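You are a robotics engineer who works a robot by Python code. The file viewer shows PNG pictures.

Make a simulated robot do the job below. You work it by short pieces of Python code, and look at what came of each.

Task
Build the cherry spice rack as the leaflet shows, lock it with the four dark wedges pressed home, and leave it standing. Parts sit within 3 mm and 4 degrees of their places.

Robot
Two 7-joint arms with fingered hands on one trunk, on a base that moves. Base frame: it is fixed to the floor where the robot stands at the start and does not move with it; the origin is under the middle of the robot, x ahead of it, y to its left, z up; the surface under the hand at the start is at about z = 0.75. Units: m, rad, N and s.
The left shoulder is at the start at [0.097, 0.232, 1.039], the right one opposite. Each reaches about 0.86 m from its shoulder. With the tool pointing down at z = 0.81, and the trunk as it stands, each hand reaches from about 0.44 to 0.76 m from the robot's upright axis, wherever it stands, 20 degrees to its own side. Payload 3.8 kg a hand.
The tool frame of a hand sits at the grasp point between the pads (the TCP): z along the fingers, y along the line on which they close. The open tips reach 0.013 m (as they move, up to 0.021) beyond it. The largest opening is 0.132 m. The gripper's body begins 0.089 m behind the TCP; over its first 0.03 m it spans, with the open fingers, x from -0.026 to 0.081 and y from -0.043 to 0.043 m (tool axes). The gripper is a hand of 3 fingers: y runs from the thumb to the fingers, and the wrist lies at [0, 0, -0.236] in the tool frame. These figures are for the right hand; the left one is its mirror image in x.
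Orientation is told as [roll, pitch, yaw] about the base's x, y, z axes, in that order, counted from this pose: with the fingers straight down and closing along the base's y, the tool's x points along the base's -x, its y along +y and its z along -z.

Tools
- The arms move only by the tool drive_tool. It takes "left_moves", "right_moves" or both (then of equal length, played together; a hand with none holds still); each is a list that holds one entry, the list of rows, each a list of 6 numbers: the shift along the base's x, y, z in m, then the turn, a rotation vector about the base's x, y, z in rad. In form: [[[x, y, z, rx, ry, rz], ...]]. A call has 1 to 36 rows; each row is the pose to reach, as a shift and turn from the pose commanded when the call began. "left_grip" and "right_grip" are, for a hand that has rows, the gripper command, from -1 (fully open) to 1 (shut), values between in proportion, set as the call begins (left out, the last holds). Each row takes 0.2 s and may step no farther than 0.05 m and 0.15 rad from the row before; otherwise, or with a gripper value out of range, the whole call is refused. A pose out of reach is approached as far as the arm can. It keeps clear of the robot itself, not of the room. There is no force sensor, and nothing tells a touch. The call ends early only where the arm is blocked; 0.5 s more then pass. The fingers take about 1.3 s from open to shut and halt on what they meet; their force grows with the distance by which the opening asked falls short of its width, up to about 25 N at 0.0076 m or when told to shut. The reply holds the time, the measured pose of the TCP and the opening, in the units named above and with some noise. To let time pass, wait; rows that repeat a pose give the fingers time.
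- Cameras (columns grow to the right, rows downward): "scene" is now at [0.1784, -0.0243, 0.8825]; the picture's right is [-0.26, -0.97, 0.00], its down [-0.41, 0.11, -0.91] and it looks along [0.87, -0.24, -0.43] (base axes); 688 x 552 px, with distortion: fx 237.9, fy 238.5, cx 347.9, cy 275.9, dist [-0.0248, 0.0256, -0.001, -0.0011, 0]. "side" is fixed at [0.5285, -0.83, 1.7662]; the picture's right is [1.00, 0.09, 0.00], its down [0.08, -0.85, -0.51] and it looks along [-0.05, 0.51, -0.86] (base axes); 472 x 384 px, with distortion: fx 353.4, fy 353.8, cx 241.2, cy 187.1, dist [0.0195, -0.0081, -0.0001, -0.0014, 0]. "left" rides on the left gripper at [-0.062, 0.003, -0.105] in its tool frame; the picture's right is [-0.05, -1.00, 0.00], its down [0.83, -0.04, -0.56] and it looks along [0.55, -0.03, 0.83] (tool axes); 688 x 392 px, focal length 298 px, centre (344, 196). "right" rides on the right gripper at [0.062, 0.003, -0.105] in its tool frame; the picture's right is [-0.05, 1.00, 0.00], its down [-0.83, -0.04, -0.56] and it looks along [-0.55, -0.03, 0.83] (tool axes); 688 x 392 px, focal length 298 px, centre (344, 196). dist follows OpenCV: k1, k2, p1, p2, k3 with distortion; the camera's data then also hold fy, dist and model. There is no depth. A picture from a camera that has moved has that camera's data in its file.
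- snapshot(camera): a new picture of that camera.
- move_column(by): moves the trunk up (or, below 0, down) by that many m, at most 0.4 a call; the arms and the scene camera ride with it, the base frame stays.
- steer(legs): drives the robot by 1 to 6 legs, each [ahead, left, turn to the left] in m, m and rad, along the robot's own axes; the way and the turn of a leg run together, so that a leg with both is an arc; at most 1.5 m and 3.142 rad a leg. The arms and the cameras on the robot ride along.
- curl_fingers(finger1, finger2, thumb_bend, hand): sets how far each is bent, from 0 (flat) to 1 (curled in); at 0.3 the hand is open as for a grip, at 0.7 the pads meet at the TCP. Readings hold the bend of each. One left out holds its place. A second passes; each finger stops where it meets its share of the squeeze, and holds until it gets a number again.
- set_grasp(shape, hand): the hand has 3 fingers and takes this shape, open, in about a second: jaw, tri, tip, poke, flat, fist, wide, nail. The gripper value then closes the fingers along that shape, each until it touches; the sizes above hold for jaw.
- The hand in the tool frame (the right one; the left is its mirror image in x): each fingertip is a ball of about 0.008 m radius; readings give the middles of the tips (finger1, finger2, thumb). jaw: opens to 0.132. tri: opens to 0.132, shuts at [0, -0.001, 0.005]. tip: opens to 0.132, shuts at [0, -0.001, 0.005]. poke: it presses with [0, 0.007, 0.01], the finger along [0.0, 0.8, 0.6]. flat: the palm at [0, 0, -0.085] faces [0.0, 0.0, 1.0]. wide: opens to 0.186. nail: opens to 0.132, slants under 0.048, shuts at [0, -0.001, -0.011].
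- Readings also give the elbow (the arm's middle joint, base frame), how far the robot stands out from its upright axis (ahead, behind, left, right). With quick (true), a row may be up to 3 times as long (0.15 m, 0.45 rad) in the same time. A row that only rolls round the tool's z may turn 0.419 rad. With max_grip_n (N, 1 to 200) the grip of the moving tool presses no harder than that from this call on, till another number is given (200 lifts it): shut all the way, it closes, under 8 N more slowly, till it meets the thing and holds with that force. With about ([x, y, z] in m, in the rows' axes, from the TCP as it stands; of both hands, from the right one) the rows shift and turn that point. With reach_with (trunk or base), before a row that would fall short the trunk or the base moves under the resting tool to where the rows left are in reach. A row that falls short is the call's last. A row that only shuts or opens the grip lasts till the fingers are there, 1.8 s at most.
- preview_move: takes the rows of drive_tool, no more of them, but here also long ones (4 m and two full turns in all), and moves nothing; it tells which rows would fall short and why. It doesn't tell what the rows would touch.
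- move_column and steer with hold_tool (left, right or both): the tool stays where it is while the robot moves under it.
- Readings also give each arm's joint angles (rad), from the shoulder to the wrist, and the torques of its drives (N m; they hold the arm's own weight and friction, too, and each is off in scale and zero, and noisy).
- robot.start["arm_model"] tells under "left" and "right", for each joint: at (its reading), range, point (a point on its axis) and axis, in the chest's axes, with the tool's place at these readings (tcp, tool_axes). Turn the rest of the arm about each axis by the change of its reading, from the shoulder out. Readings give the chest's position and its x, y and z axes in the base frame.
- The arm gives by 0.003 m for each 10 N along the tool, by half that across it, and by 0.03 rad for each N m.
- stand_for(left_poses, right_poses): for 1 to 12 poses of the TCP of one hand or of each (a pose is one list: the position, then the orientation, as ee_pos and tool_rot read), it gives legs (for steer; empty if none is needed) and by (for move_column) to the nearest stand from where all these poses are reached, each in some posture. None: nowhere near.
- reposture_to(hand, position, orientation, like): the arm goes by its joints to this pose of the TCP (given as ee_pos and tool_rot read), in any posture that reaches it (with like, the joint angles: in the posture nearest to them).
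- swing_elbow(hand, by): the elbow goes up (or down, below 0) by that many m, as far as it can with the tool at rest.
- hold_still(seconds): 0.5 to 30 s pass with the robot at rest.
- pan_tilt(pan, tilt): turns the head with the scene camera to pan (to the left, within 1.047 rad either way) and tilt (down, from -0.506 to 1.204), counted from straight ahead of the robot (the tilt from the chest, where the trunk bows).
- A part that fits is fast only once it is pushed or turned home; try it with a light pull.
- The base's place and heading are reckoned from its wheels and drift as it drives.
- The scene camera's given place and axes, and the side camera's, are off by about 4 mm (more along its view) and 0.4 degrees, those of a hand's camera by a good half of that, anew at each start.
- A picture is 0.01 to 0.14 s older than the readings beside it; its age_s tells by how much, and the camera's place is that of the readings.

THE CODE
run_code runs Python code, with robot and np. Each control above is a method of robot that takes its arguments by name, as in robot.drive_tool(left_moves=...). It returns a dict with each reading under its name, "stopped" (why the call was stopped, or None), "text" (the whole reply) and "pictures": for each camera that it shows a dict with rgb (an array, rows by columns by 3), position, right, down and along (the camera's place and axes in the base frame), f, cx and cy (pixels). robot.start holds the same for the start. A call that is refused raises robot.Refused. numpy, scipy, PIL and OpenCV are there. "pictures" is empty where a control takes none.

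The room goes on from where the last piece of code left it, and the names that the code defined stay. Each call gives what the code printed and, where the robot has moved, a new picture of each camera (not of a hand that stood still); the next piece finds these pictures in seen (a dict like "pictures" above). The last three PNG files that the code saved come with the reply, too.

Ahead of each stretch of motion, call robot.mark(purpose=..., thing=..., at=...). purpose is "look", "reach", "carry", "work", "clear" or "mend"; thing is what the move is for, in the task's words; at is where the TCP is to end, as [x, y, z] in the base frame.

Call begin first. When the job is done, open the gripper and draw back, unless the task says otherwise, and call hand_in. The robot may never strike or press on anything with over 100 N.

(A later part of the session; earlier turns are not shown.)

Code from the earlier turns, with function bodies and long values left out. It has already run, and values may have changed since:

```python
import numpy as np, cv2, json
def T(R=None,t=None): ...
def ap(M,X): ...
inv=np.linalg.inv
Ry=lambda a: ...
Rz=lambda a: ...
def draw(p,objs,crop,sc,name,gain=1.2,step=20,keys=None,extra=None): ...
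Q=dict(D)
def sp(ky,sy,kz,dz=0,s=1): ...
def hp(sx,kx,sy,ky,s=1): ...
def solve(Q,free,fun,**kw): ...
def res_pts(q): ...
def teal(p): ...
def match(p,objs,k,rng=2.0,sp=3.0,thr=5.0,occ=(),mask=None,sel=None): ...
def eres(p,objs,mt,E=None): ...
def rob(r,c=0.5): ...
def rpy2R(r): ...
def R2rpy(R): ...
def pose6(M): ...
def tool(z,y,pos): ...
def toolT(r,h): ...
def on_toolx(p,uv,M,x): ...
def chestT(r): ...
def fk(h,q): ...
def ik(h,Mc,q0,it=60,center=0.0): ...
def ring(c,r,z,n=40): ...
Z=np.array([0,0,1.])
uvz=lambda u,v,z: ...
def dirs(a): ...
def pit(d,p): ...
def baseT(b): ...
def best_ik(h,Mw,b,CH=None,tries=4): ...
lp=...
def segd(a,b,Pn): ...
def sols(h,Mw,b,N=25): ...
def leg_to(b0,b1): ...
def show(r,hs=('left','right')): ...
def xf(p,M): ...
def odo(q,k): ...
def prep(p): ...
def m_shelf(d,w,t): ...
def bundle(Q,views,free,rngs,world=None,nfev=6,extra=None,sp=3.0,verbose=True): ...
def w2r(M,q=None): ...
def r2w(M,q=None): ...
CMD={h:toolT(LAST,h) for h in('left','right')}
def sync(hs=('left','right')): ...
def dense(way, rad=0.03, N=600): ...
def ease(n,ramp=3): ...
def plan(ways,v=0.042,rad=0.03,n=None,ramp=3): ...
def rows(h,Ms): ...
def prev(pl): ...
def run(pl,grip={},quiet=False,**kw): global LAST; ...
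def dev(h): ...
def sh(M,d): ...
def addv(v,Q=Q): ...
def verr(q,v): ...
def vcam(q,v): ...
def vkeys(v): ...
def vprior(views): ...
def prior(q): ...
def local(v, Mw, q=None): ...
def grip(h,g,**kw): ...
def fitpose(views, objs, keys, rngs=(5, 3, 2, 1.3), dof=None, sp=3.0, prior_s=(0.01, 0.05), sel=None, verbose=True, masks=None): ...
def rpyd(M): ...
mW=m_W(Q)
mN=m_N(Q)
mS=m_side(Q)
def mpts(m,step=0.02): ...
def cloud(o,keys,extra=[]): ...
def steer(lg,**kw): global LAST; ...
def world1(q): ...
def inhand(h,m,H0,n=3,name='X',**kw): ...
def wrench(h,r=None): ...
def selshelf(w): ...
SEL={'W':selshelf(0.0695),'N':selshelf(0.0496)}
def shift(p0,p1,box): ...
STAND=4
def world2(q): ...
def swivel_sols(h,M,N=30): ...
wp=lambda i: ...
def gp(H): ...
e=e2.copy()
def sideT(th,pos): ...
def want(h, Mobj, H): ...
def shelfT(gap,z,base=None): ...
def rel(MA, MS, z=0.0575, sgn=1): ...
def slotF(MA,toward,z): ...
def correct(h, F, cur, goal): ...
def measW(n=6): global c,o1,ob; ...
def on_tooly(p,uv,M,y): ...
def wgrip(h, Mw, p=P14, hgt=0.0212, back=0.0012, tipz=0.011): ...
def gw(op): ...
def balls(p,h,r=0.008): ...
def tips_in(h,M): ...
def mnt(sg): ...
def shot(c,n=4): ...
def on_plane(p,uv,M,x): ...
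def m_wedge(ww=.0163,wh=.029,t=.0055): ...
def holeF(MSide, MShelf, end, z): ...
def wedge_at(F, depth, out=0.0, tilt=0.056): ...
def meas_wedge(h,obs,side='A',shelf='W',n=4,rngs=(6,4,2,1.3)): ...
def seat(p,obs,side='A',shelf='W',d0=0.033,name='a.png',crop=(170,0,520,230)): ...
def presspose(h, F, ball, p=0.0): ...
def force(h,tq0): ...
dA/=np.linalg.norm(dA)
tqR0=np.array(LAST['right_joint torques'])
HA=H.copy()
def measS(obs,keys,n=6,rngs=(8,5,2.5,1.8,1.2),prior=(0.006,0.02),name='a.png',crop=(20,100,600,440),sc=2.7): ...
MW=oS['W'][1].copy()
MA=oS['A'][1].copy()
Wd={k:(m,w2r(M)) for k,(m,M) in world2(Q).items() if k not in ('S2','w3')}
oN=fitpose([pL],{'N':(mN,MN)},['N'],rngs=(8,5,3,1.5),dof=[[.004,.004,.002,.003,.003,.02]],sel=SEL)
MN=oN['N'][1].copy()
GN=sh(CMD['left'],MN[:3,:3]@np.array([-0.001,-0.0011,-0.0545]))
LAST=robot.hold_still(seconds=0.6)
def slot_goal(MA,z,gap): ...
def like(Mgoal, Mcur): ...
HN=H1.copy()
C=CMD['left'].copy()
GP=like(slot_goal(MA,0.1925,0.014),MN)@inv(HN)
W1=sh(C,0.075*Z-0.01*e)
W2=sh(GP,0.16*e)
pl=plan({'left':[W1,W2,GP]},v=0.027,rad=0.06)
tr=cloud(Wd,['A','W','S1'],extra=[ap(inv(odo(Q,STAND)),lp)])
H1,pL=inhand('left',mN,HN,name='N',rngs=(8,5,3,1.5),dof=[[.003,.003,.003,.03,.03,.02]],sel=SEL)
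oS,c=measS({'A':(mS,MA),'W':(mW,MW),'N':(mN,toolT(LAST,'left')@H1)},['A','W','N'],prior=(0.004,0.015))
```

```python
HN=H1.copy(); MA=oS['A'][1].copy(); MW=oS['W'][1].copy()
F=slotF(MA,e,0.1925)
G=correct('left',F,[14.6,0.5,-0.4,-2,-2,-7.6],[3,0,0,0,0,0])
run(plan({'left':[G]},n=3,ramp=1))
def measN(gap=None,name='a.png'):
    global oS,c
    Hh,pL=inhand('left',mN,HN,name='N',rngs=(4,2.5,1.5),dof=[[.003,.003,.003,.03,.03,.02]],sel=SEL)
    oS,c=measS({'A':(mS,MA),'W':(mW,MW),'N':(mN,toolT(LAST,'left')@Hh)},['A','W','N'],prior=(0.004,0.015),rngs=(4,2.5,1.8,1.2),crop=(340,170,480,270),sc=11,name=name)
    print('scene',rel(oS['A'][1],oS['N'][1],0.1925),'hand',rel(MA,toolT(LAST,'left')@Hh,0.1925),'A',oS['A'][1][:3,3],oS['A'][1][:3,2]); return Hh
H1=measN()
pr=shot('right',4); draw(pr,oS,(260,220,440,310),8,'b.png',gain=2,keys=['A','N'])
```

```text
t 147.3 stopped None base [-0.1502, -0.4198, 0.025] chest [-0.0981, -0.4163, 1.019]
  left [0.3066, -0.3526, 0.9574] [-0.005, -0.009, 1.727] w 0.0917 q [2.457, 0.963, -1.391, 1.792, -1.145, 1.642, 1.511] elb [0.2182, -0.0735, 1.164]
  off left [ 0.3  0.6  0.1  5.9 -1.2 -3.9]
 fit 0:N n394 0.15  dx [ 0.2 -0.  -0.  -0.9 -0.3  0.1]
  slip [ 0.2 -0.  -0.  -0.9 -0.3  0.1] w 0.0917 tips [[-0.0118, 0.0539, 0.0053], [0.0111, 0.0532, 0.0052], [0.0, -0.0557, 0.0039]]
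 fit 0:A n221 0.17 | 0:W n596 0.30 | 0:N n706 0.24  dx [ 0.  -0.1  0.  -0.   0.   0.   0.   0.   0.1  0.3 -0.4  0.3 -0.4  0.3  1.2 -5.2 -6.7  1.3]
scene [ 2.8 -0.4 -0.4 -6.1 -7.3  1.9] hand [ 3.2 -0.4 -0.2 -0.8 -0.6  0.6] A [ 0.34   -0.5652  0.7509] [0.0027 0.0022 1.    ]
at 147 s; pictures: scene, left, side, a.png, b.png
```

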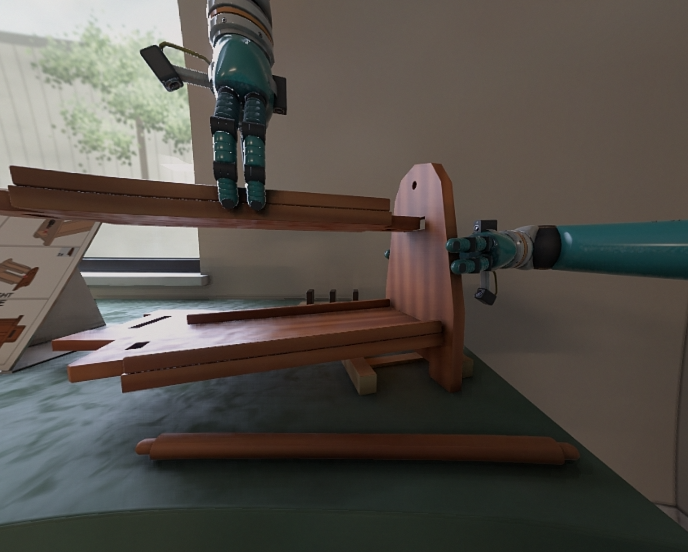

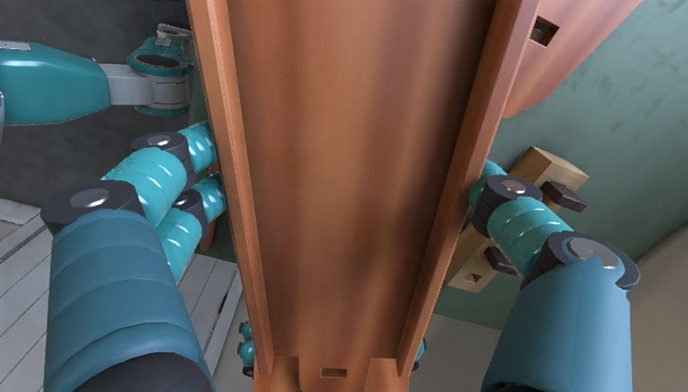

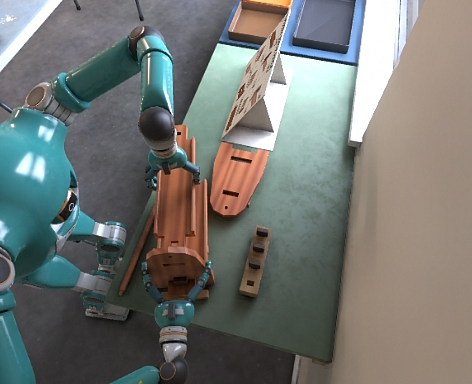

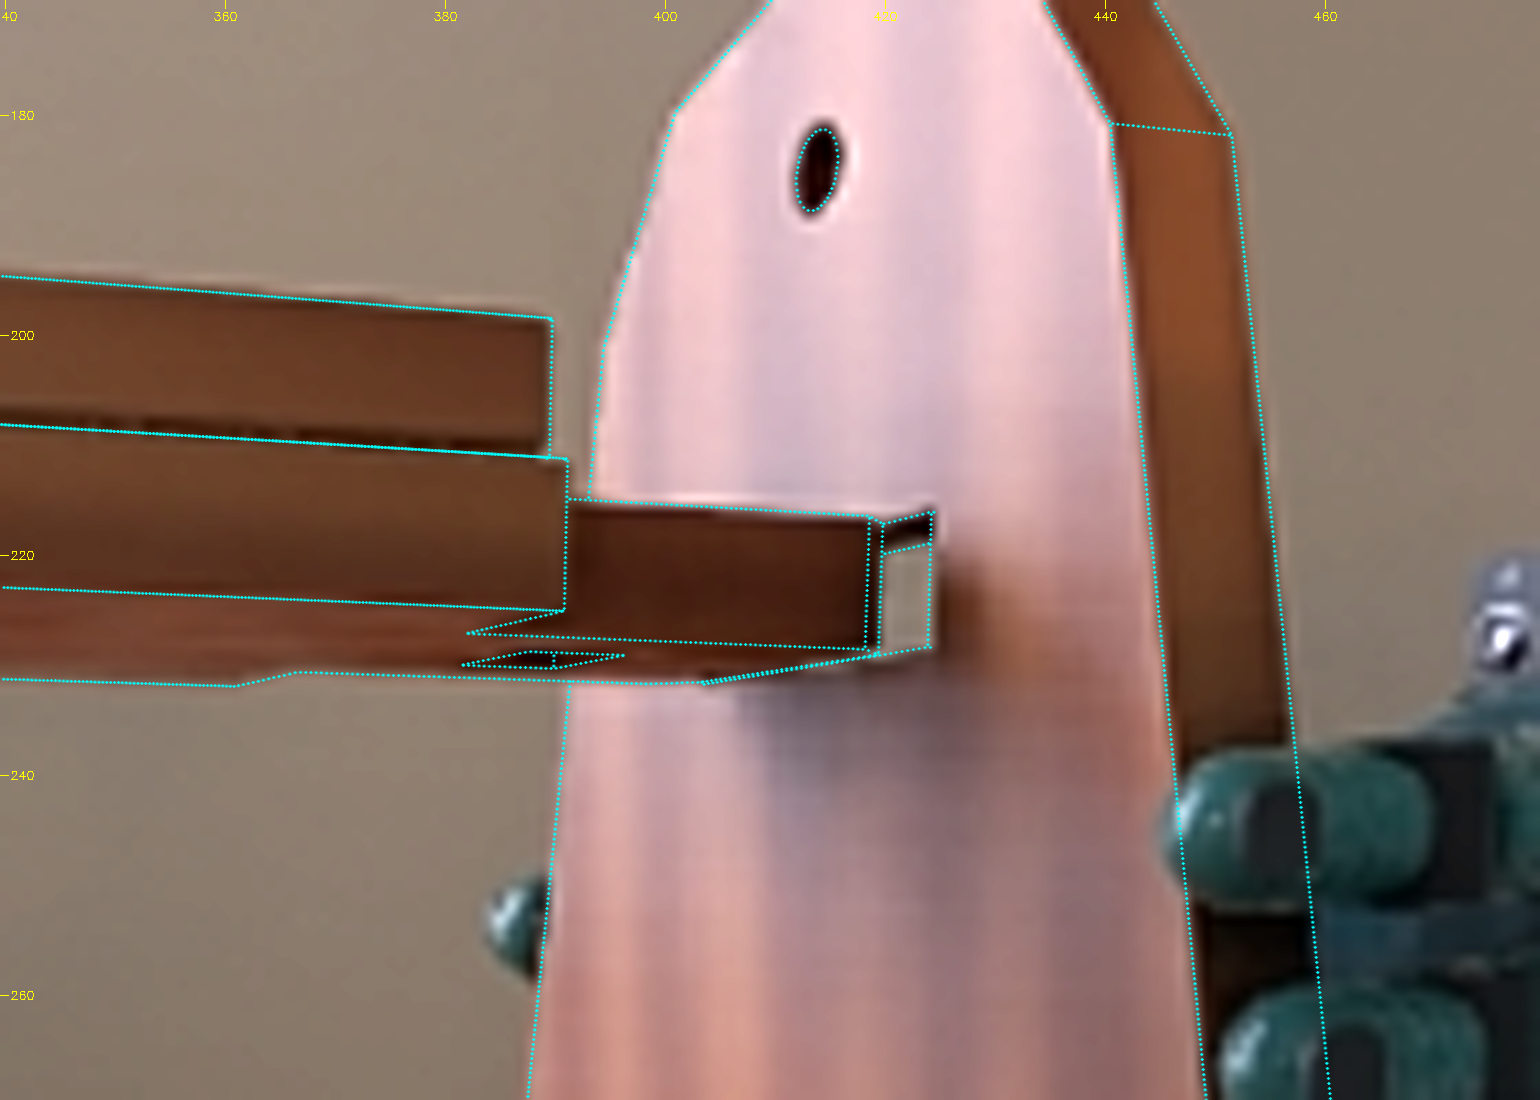

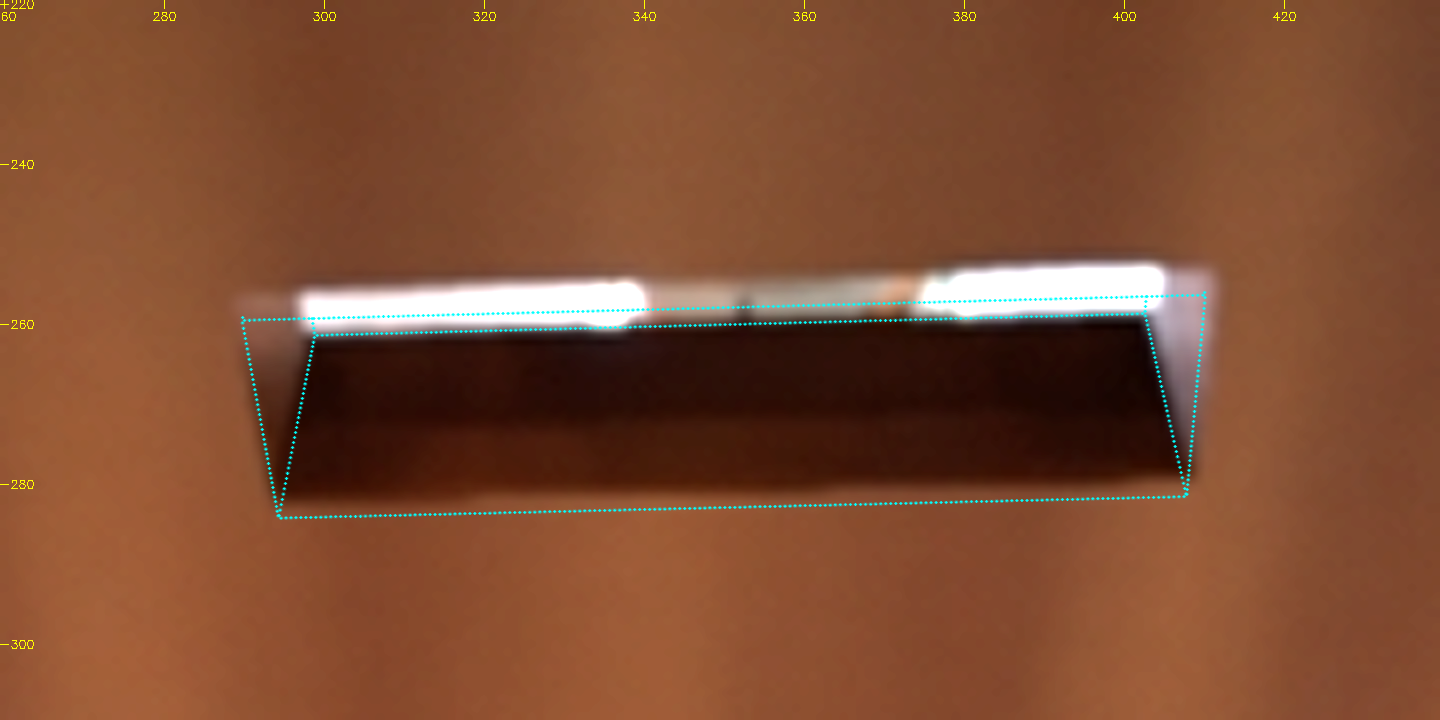

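```python
HN=H1.copy(); MA=oS['A'][1].copy(); MW=oS['W'][1].copy(); F=slotF(MA,e,0.1925)
tqL0=np.array(LAST['left_joint torques']); tqR1=np.array(LAST['right_joint torques'])
cur=[3,-0.4,-0.35,-2,-2,1]
run({'left':[correct('left',F,cur,[g,0,0,0,-1,0]) for g in (1,-2,-5.5,-9)]})
print('force L',force('left',tqL0),'R',force('right',tqR1),dev('right'))
H1=measN()
```

```text
t 148.5 stopped None base [-0.1502, -0.4198, 0.025] chest [-0.098, -0.4163, 1.019]
  left [0.3085, -0.3667, 0.9589] [-0.004, 0.0, 1.728] w 0.0917 q [2.457, 0.93, -1.388, 1.765, -1.145, 1.635, 1.518] elb [0.2209, -0.0807, 1.1642]
  off left [ 0.6 -1.6  1.4 -1.9 -3.5 -1.9]
force L [-0.2  1.   1.2] R [-0.  -0.1 -0.1] [-0.1  1.4  3.   2.3 -4.  -2.9]
 fit 0:N n386 0.14  dx [-0.1  0.   0.   0.5 -7.5 -0. ]
  slip [-0.1  0.   0.   0.5 -7.5 -0. ] w 0.0917 tips [[-0.0118, 0.0539, 0.0053], [0.0111, 0.0532, 0.0052], [0.0, -0.0557, 0.0039]]
 fit 0:A n217 0.16 | 0:W n594 0.29 | 0:N n683 0.24  dx [ 0.1  0.  -0.1  0.1 -1.   0.1 -0.1 -0.1 -0.2  0.   0.9 -0.3  0.9  0.7 -0.2 -4.  -6.4  1.9]
scene [-10.5  -0.1   0.2  -3.3  -6.5   3.3] hand [-11.2  -0.4   1.6   0.6   0.9   1.5] A [ 0.34   -0.5653  0.7508] [0.0024 0.0031 1.    ]
at 148 s; pictures: scene, left, side, a.png
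```

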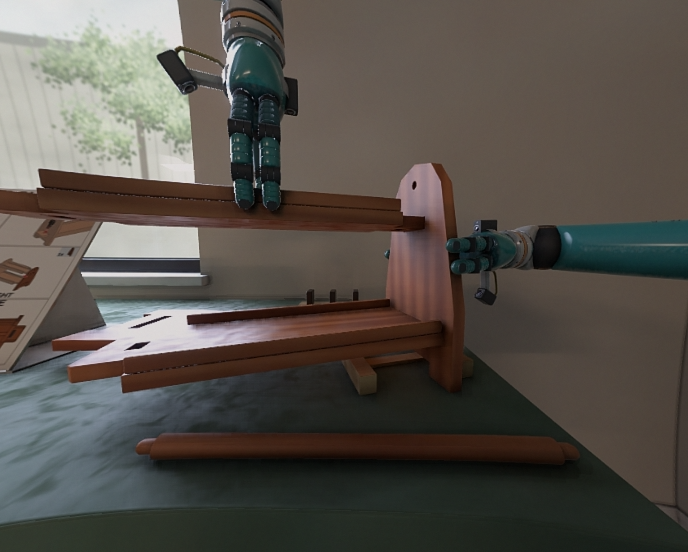

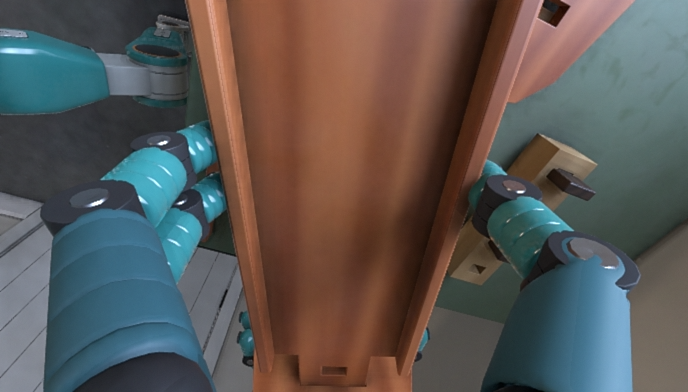

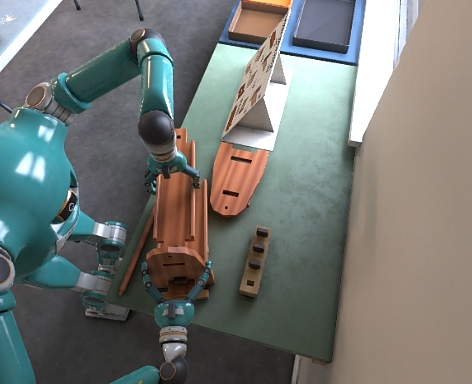

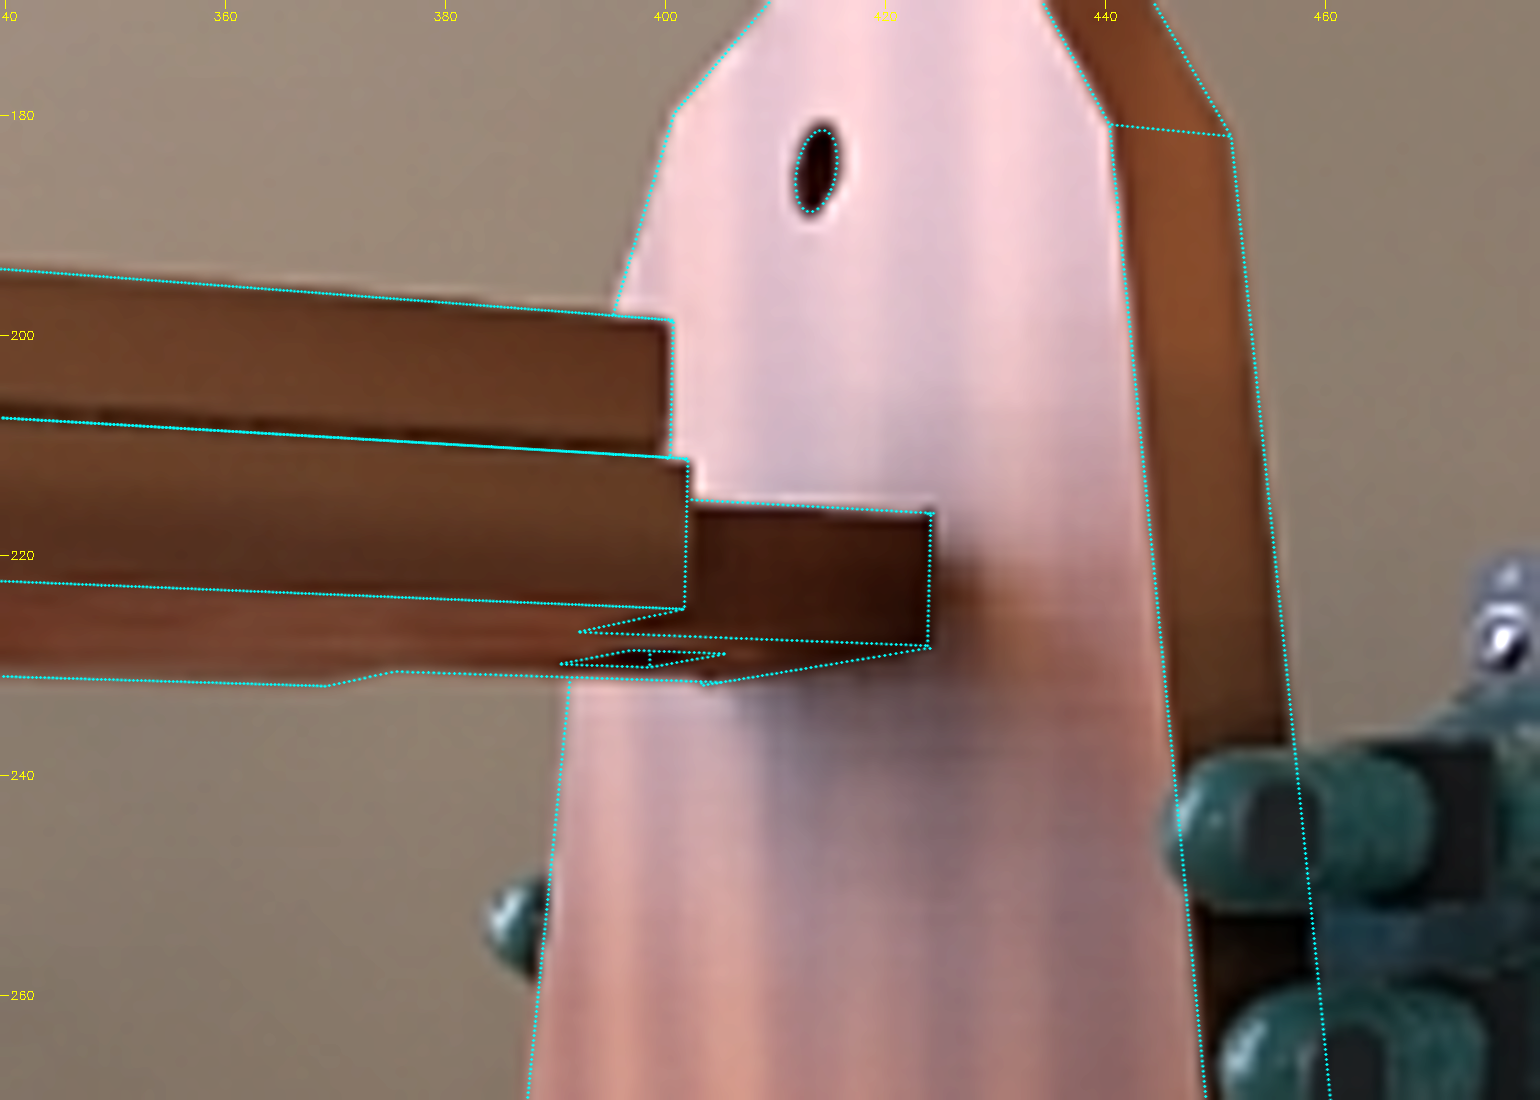

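```python
cur=[-10.7,-0.2,0.5,-1,-3,2]
pl={'left':[correct('left',F,cur,[g,0,0.3,0,-2,1]) for g in (-15,-24,-35,-45,-52,-55.5,-57.5)]}
run(pl)
print('force L',force('left',tqL0),'R',force('right',tqR1),dev('right'))
H1=measN()
```

```text
t 150.1 stopped None base [-0.1502, -0.4198, 0.025] chest [-0.0982, -0.4162, 1.019]
  left [0.3149, -0.4102, 0.9571] [-0.003, -0.002, 1.725] w 0.0917 q [2.473, 0.787, -1.391, 1.635, -1.157, 1.639, 1.532] elb [0.2344, -0.1245, 1.1637]
  off left [-0.1  1.1 -0.1  1.1 -3.  -3.9]
force L [ 1.6 -2.6  2.8] R [-0.9  2.6 -0. ] [-1.1  0.9  2.9  2.3 -4.  -4.9]
 fit 0:N n352 0.16  dx [ 0.3  0.1  0.1 -1.9 -2.7 -2.7]
  slip [ 0.3  0.1  0.1 -1.9 -2.7 -2.7] w 0.0917 tips [[-0.0118, 0.0539, 0.0053], [0.0111, 0.0532, 0.0052], [0.0, -0.0557, 0.0039]]
 fit 0:A n217 0.17 | 0:W n597 0.31 | 0:N n574 0.22  dx [ 0.4  0.2 -0.2  2.6  5.   1.6 -0.7  0.5  1.   0.7 -6.4  0.1 -1.2 -0.6  1.5 -2.4 -9.9 -0.6]
scene [-54.6   0.2   0.2  -0.6  -1.2  -6.4] hand [-54.8   1.    0.3  -0.8   3.7  -4.2] A [ 0.3402 -0.5656  0.7507] [ 0.0008 -0.0032  1.    ]
at 150 s; pictures: scene, left, side, a.png
```

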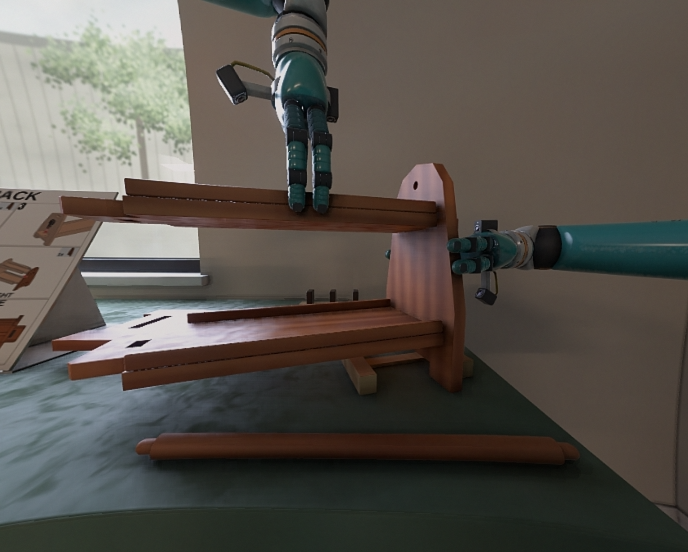

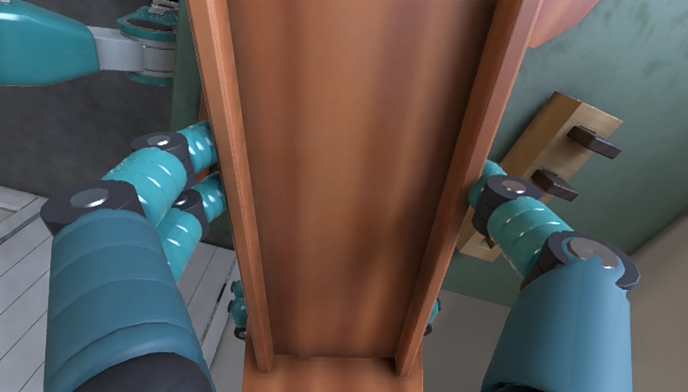

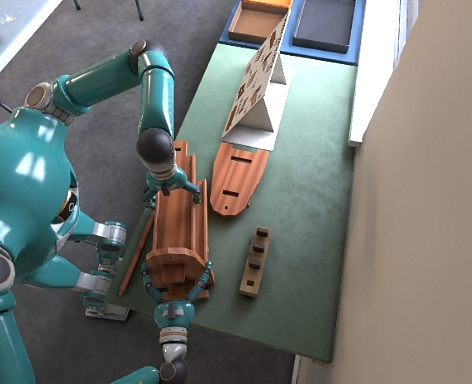

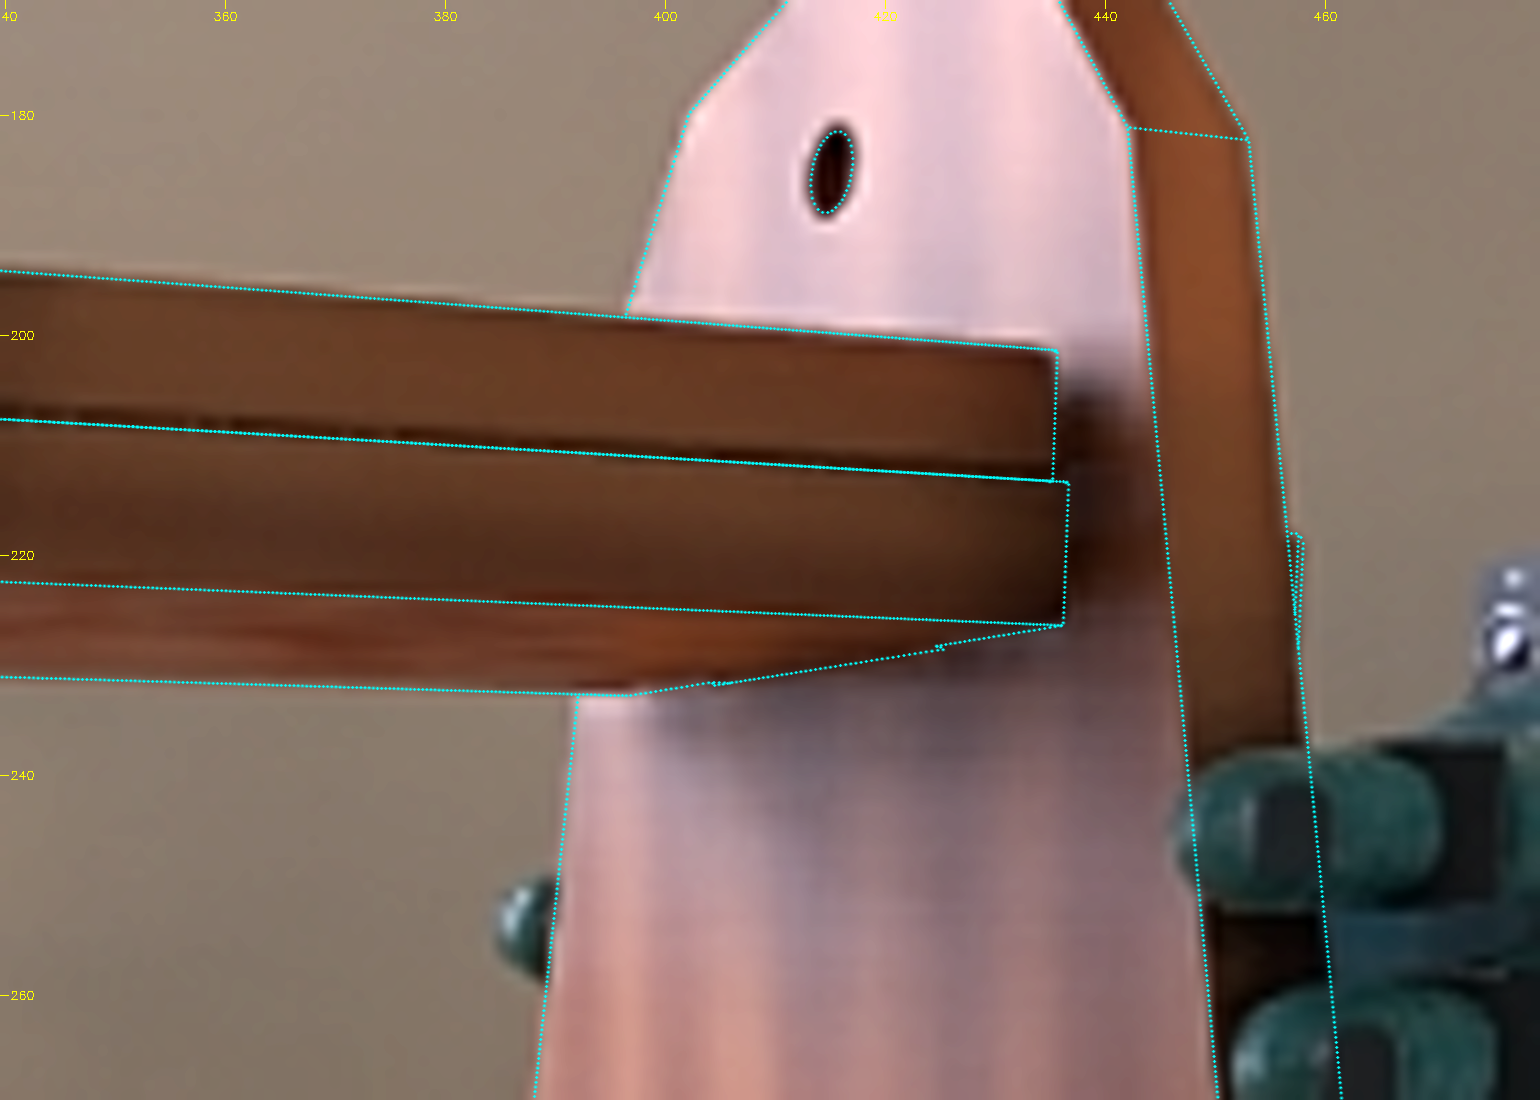

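```python
MA=oS['A'][1].copy(); MW=oS['W'][1].copy(); MN=oS['N'][1].copy(); HN=H1.copy(); F=slotF(MA,e,0.1925)
C=CMD['right'].copy(); L=CMD['left'].copy()
piv=F@T(None,[-0.0075,0,0])
def droop(a): return sh(piv@T(Ry(a))@inv(piv)@L,0.001*e*a/0.03)
robot.mark(purpose='clear',thing='narrow shelf',at=[float(x) for x in droop(0.03)[:3,3]])
run({'left':[droop(a) for a in (0.01,0.02,0.03)],'right':[sh(C,k*(-0.0012*dA-0.0035*Z)) for k in (0.4,0.8,1)]})
print('force L',force('left',tqL0),'R',force('right',tqR0),dev('right'))
H1=measN()
H,pr=inhand('right',mS,HA,rngs=(5,3,1.5),dof=[[.004,.004,.004,.01,.02,.01]]); print(tips_in('right',toolT(LAST,'right')@H))
```

```text
t 151.1 stopped None base [-0.1502, -0.4198, 0.025] chest [-0.0984, -0.4162, 1.019]
  left [0.3148, -0.4084, 0.9542] [-0.005, 0.027, 1.729] w 0.0914 q [2.457, 0.812, -1.384, 1.67, -1.168, 1.606, 1.543] elb [0.2339, -0.1173, 1.1573]
  right [0.3398, -0.563, 0.901] [-0.091, -1.523, 1.807] w 0.1439 q [0.99, 1.237, -0.401, 1.653, -0.393, 1.208, 0.072] elb [0.1031, -0.9207, 0.9053]
  off left [ 0.   1.6  1.7  2.4 -5.   0.3]
  off right [-1.2  2.3  6.1  5.3 -3.6 -0.9]
force L [0.1 1.  2.7] R [  0.1  -2.3 -10.2] [-1.2  2.3  6.1  5.3 -3.6 -0.9]
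 fit 0:N n351 0.15  dx [ 0.3 -0.1  0.   1.1 -2.6  1.2]
  slip [ 0.3 -0.1  0.   1.1 -2.6  1.2] w 0.0914 tips [[-0.0118, 0.0539, 0.0053], [0.0111, 0.0532, 0.0052], [-0.0004, -0.0571, 0.0039]]
 fit 0:A n213 0.17 | 0:W n596 0.30 | 0:N n575 0.20  dx [  0.1   0.1   0.   -0.6  -0.1   2.   -0.3   0.4  -0.1   0.1   1.2   0.9  -1.6   1.2  -0.3  -0.2 -10.7  -3.8]
scene [-53.2   1.7   0.8  -0.2  24.3  -6.4] hand [-51.6  -0.6   3.2   0.7  35.1  -0.6] A [ 0.3403 -0.5656  0.7507] [ 0.0014 -0.003   1.    ]
 fit 0:X n307 0.10  dx [ 0.6 -0.8  0.4 -1.2 -6.   1.3]
  slip [ 0.6 -0.8  0.4 -1.2 -6.   1.3] w 0.1439 tips [[0.0128, 0.0833, -0.0001], [-0.0121, 0.0779, 0.0029], [0.0006, -0.0793, 0.0009]]
[[ -2.  -82.3 138.2]
 [ -6.2 -77.  162.9]
 [ -2.2  80.3 151.3]]
at 151 s; pictures: scene, left, side, a.png
```

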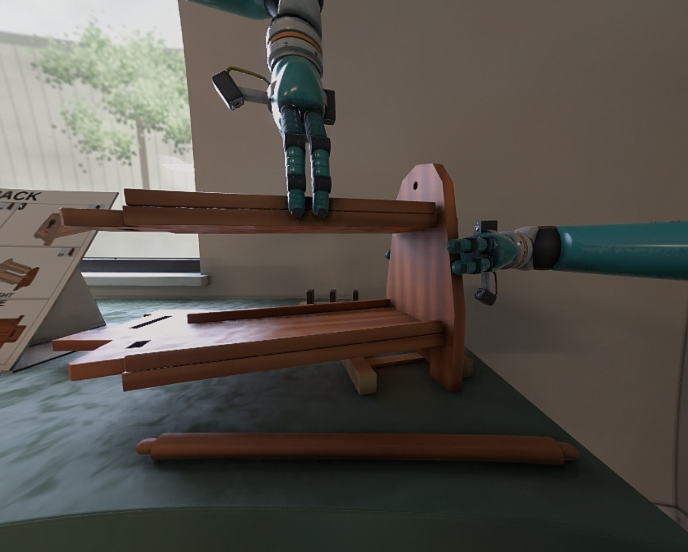

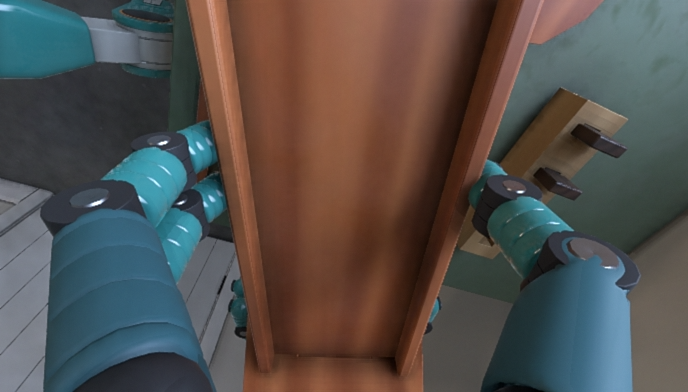

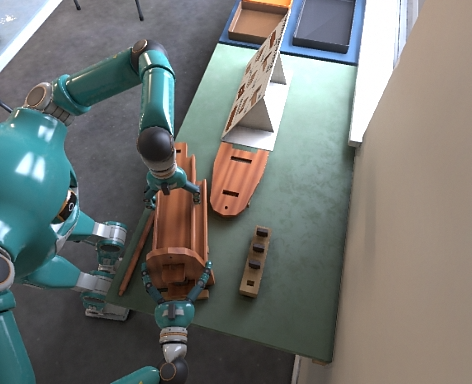

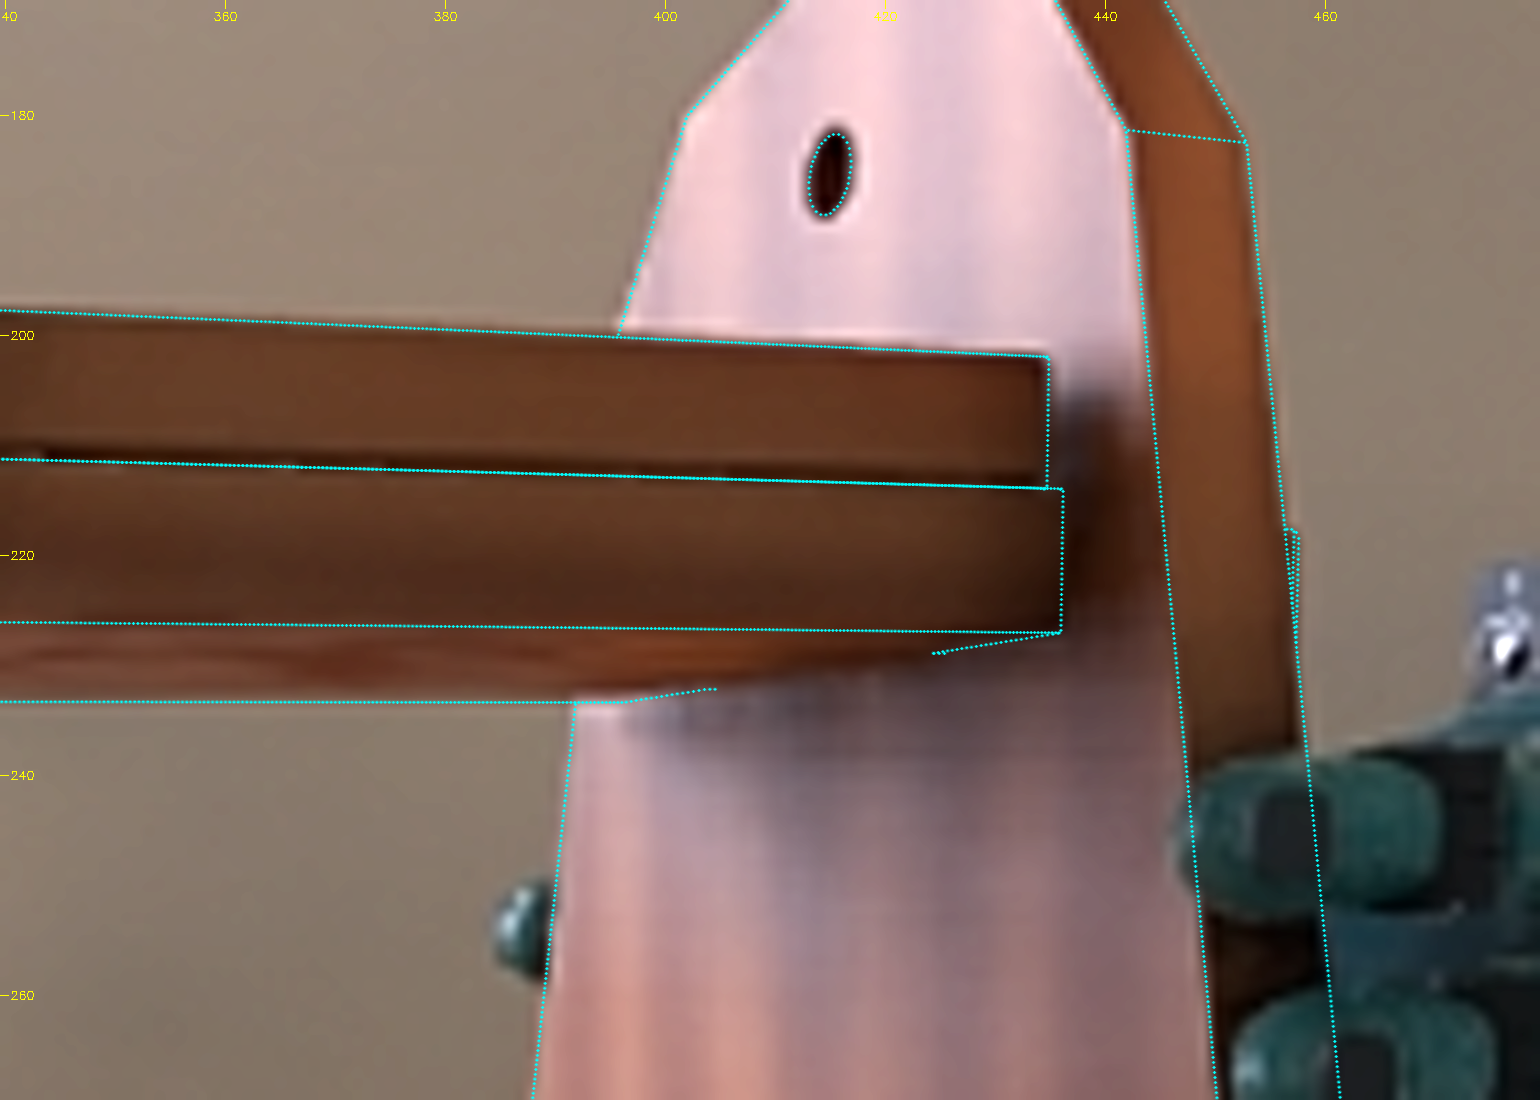

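```python
def droop(a): return sh(piv@T(Ry(a))@inv(piv)@L,0.0003*e)
tqL1=np.array(LAST['left_joint torques']); tqR1=np.array(LAST['right_joint torques'])
run({'left':[droop(a) for a in (0.04,0.052,0.06)]})
print('force L',force('left',tqL1),'R',force('right',tqR1),dev('right'))
H1=measN()
```

```text
t 152.0 stopped None base [-0.1502, -0.4198, 0.025] chest [-0.0984, -0.4156, 1.0187]
  left [0.3149, -0.4098, 0.9499] [-0.003, 0.05, 1.726] w 0.0914 q [2.442, 0.827, -1.379, 1.688, -1.173, 1.583, 1.539] elb [0.2341, -0.1131, 1.1572]
  off left [ 0.1  0.7  2.1  9.  -2.1 -2.7]
force L [-0.3 -2.8 -1.9] R [1.  1.9 0. ] [-1.2  2.3  6.1  5.3 -3.6 -0.9]
 fit 0:N n355 0.16  dx [ 0.1 -0.1  0.1 -1.2 -0.1  0.9]
  slip [ 0.1 -0.1  0.1 -1.2 -0.1  0.9] w 0.0914 tips [[-0.0118, 0.0539, 0.0053], [0.0111, 0.0532, 0.0052], [0.001, -0.0565, 0.0038]]
 fit 0:A n214 0.17 | 0:W n589 0.31 | 0:N n571 0.28  dx [  0.1   0.    0.   -0.9  -0.6   1.4  -0.4   0.4  -0.1   0.2   1.7   0.7  -0.8  -0.3   0.6  -2.7 -12.8  -2.2]
scene [-54.2   0.7   2.2  -3.3  47.2  -7.5] hand [-53.3   0.2   4.3   0.3  60.6  -3.9] A [ 0.3403 -0.5657  0.7507] [ 0.0016 -0.0025  1.    ]
at 152 s; pictures: scene, left, side, a.png
```

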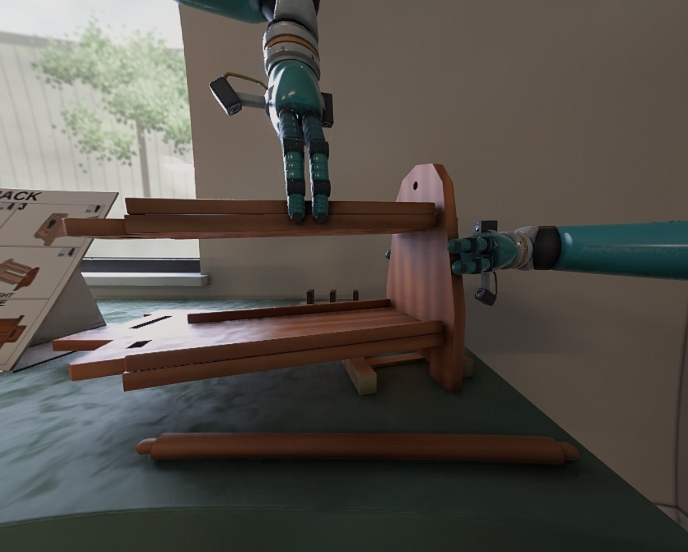

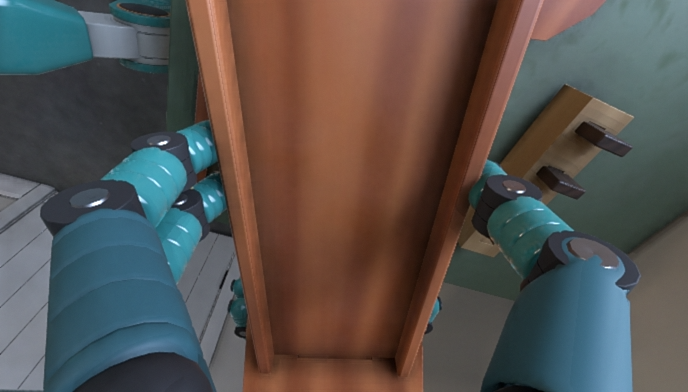

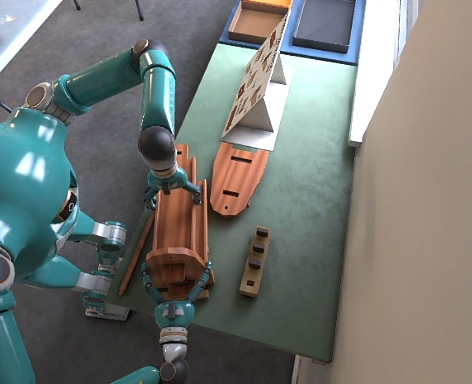

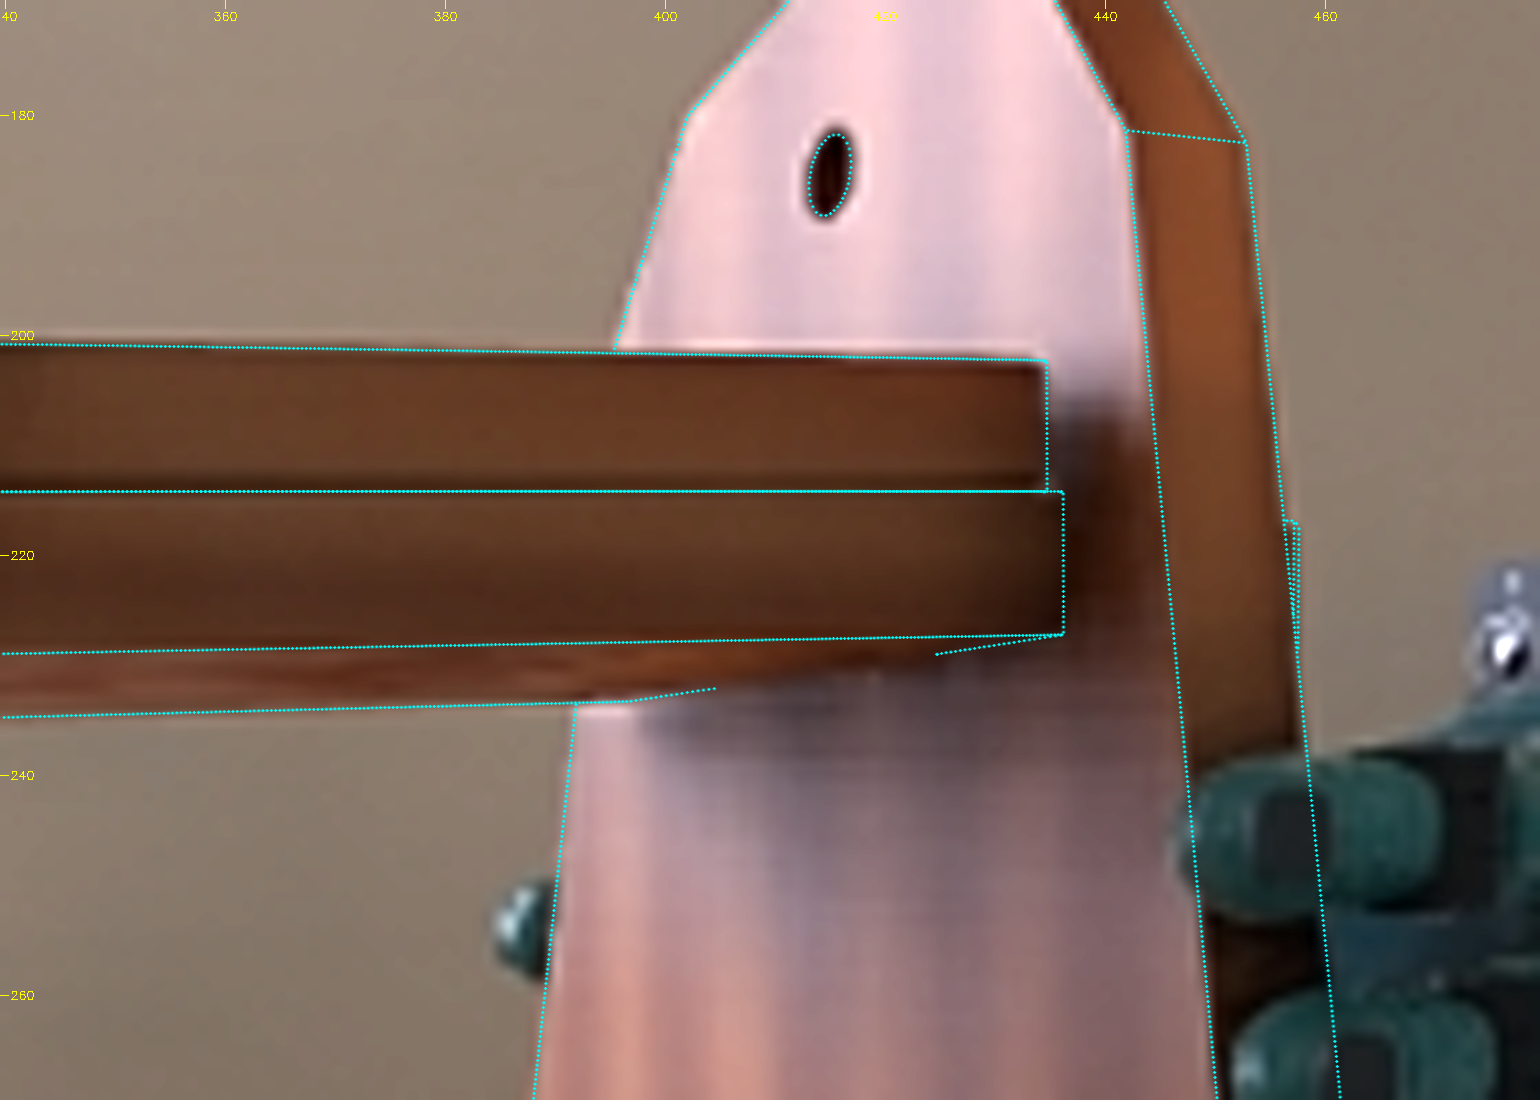

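```python
C=CMD['right'].copy()
run({'left':[droop(0.066),droop(0.068),droop(0.068)],'right':[sh(C,-0.0005*dA),sh(C,-0.001*dA),sh(C,-0.001*dA)]},grip={'left':gw(0.122)})
print('R',force('right',tqR0),dev('right'),LAST['left_grip_width'])
MN=oS['N'][1].copy()
oS,c=measS({'A':(mS,MA),'W':(mW,MW),'N':(mN,MN)},['A','W','N'],prior=(0.006,0.03),rngs=(10,6,3,1.8,1.2))
print('N',rel(oS['A'][1],oS['N'][1],0.1925),'W',rel(oS['A'][1],oS['W'][1]),oS['A'][1][:3,3],oS['A'][1][:3,2])
H,pr=inhand('right',mS,HA,rngs=(5,3,1.5),dof=[[.004,.004,.004,.01,.02,.01]]); print(tips_in('right',toolT(LAST,'right')@H))
```

```text
t 153.0 stopped None base [-0.1502, -0.4198, 0.025] chest [-0.0983, -0.4154, 1.0187]
  left [0.3148, -0.4112, 0.9482] [0.0, 0.062, 1.724] w 0.1141 q [2.435, 0.831, -1.375, 1.696, -1.176, 1.567, 1.543] elb [0.235, -0.1094, 1.1571]
  right [0.3398, -0.5637, 0.9011] [-0.103, -1.523, 1.817] w 0.1444 q [0.988, 1.237, -0.401, 1.656, -0.393, 1.204, 0.072] elb [0.1018, -0.9188, 0.9048]
  off left [-0.  -0.7  1.7  4.6  0.1 -4.9]
  off right [-1.4  2.6  6.2  5.5 -4.2 -2.9]
R [ -0.9  -7.9 -10.3] [-1.4  2.6  6.2  5.5 -4.2 -2.9] 0.1141
 fit 0:A n210 0.16 | 0:W n589 0.31 | 0:N n575 0.21  dx [ 0.1 -0.3  0.2 -3.4 -8.4  1.6 -0.5  1.1 -1.5  0.9 11.5 -0.3  1.6  0.8 -2.1 -1.6 13.4  7.6]
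N [-54.    0.1   2.3  -7.2  52.8  -0.1] W [-55.7   1.6   0.2  11.8  17.1   1.2] [ 0.3399 -0.5658  0.7509] [0.0029 0.0056 1.    ]
 fit 0:X n289 0.08  dx [  1.8  -0.5   0.3  -1.3 -15.2   0.4]
  slip [  1.8  -0.5   0.3  -1.3 -15.2   0.4] w 0.1444 tips [[0.0128, 0.0833, -0.0001], [-0.0123, 0.0765, 0.0032], [0.0002, -0.0802, 0.0]]
[[ -1.8 -82.6 138.3]
 [ -6.1 -75.9 163.3]
 [ -1.2  80.8 151.9]]
at 153 s; pictures: scene, left, side, a.png
```

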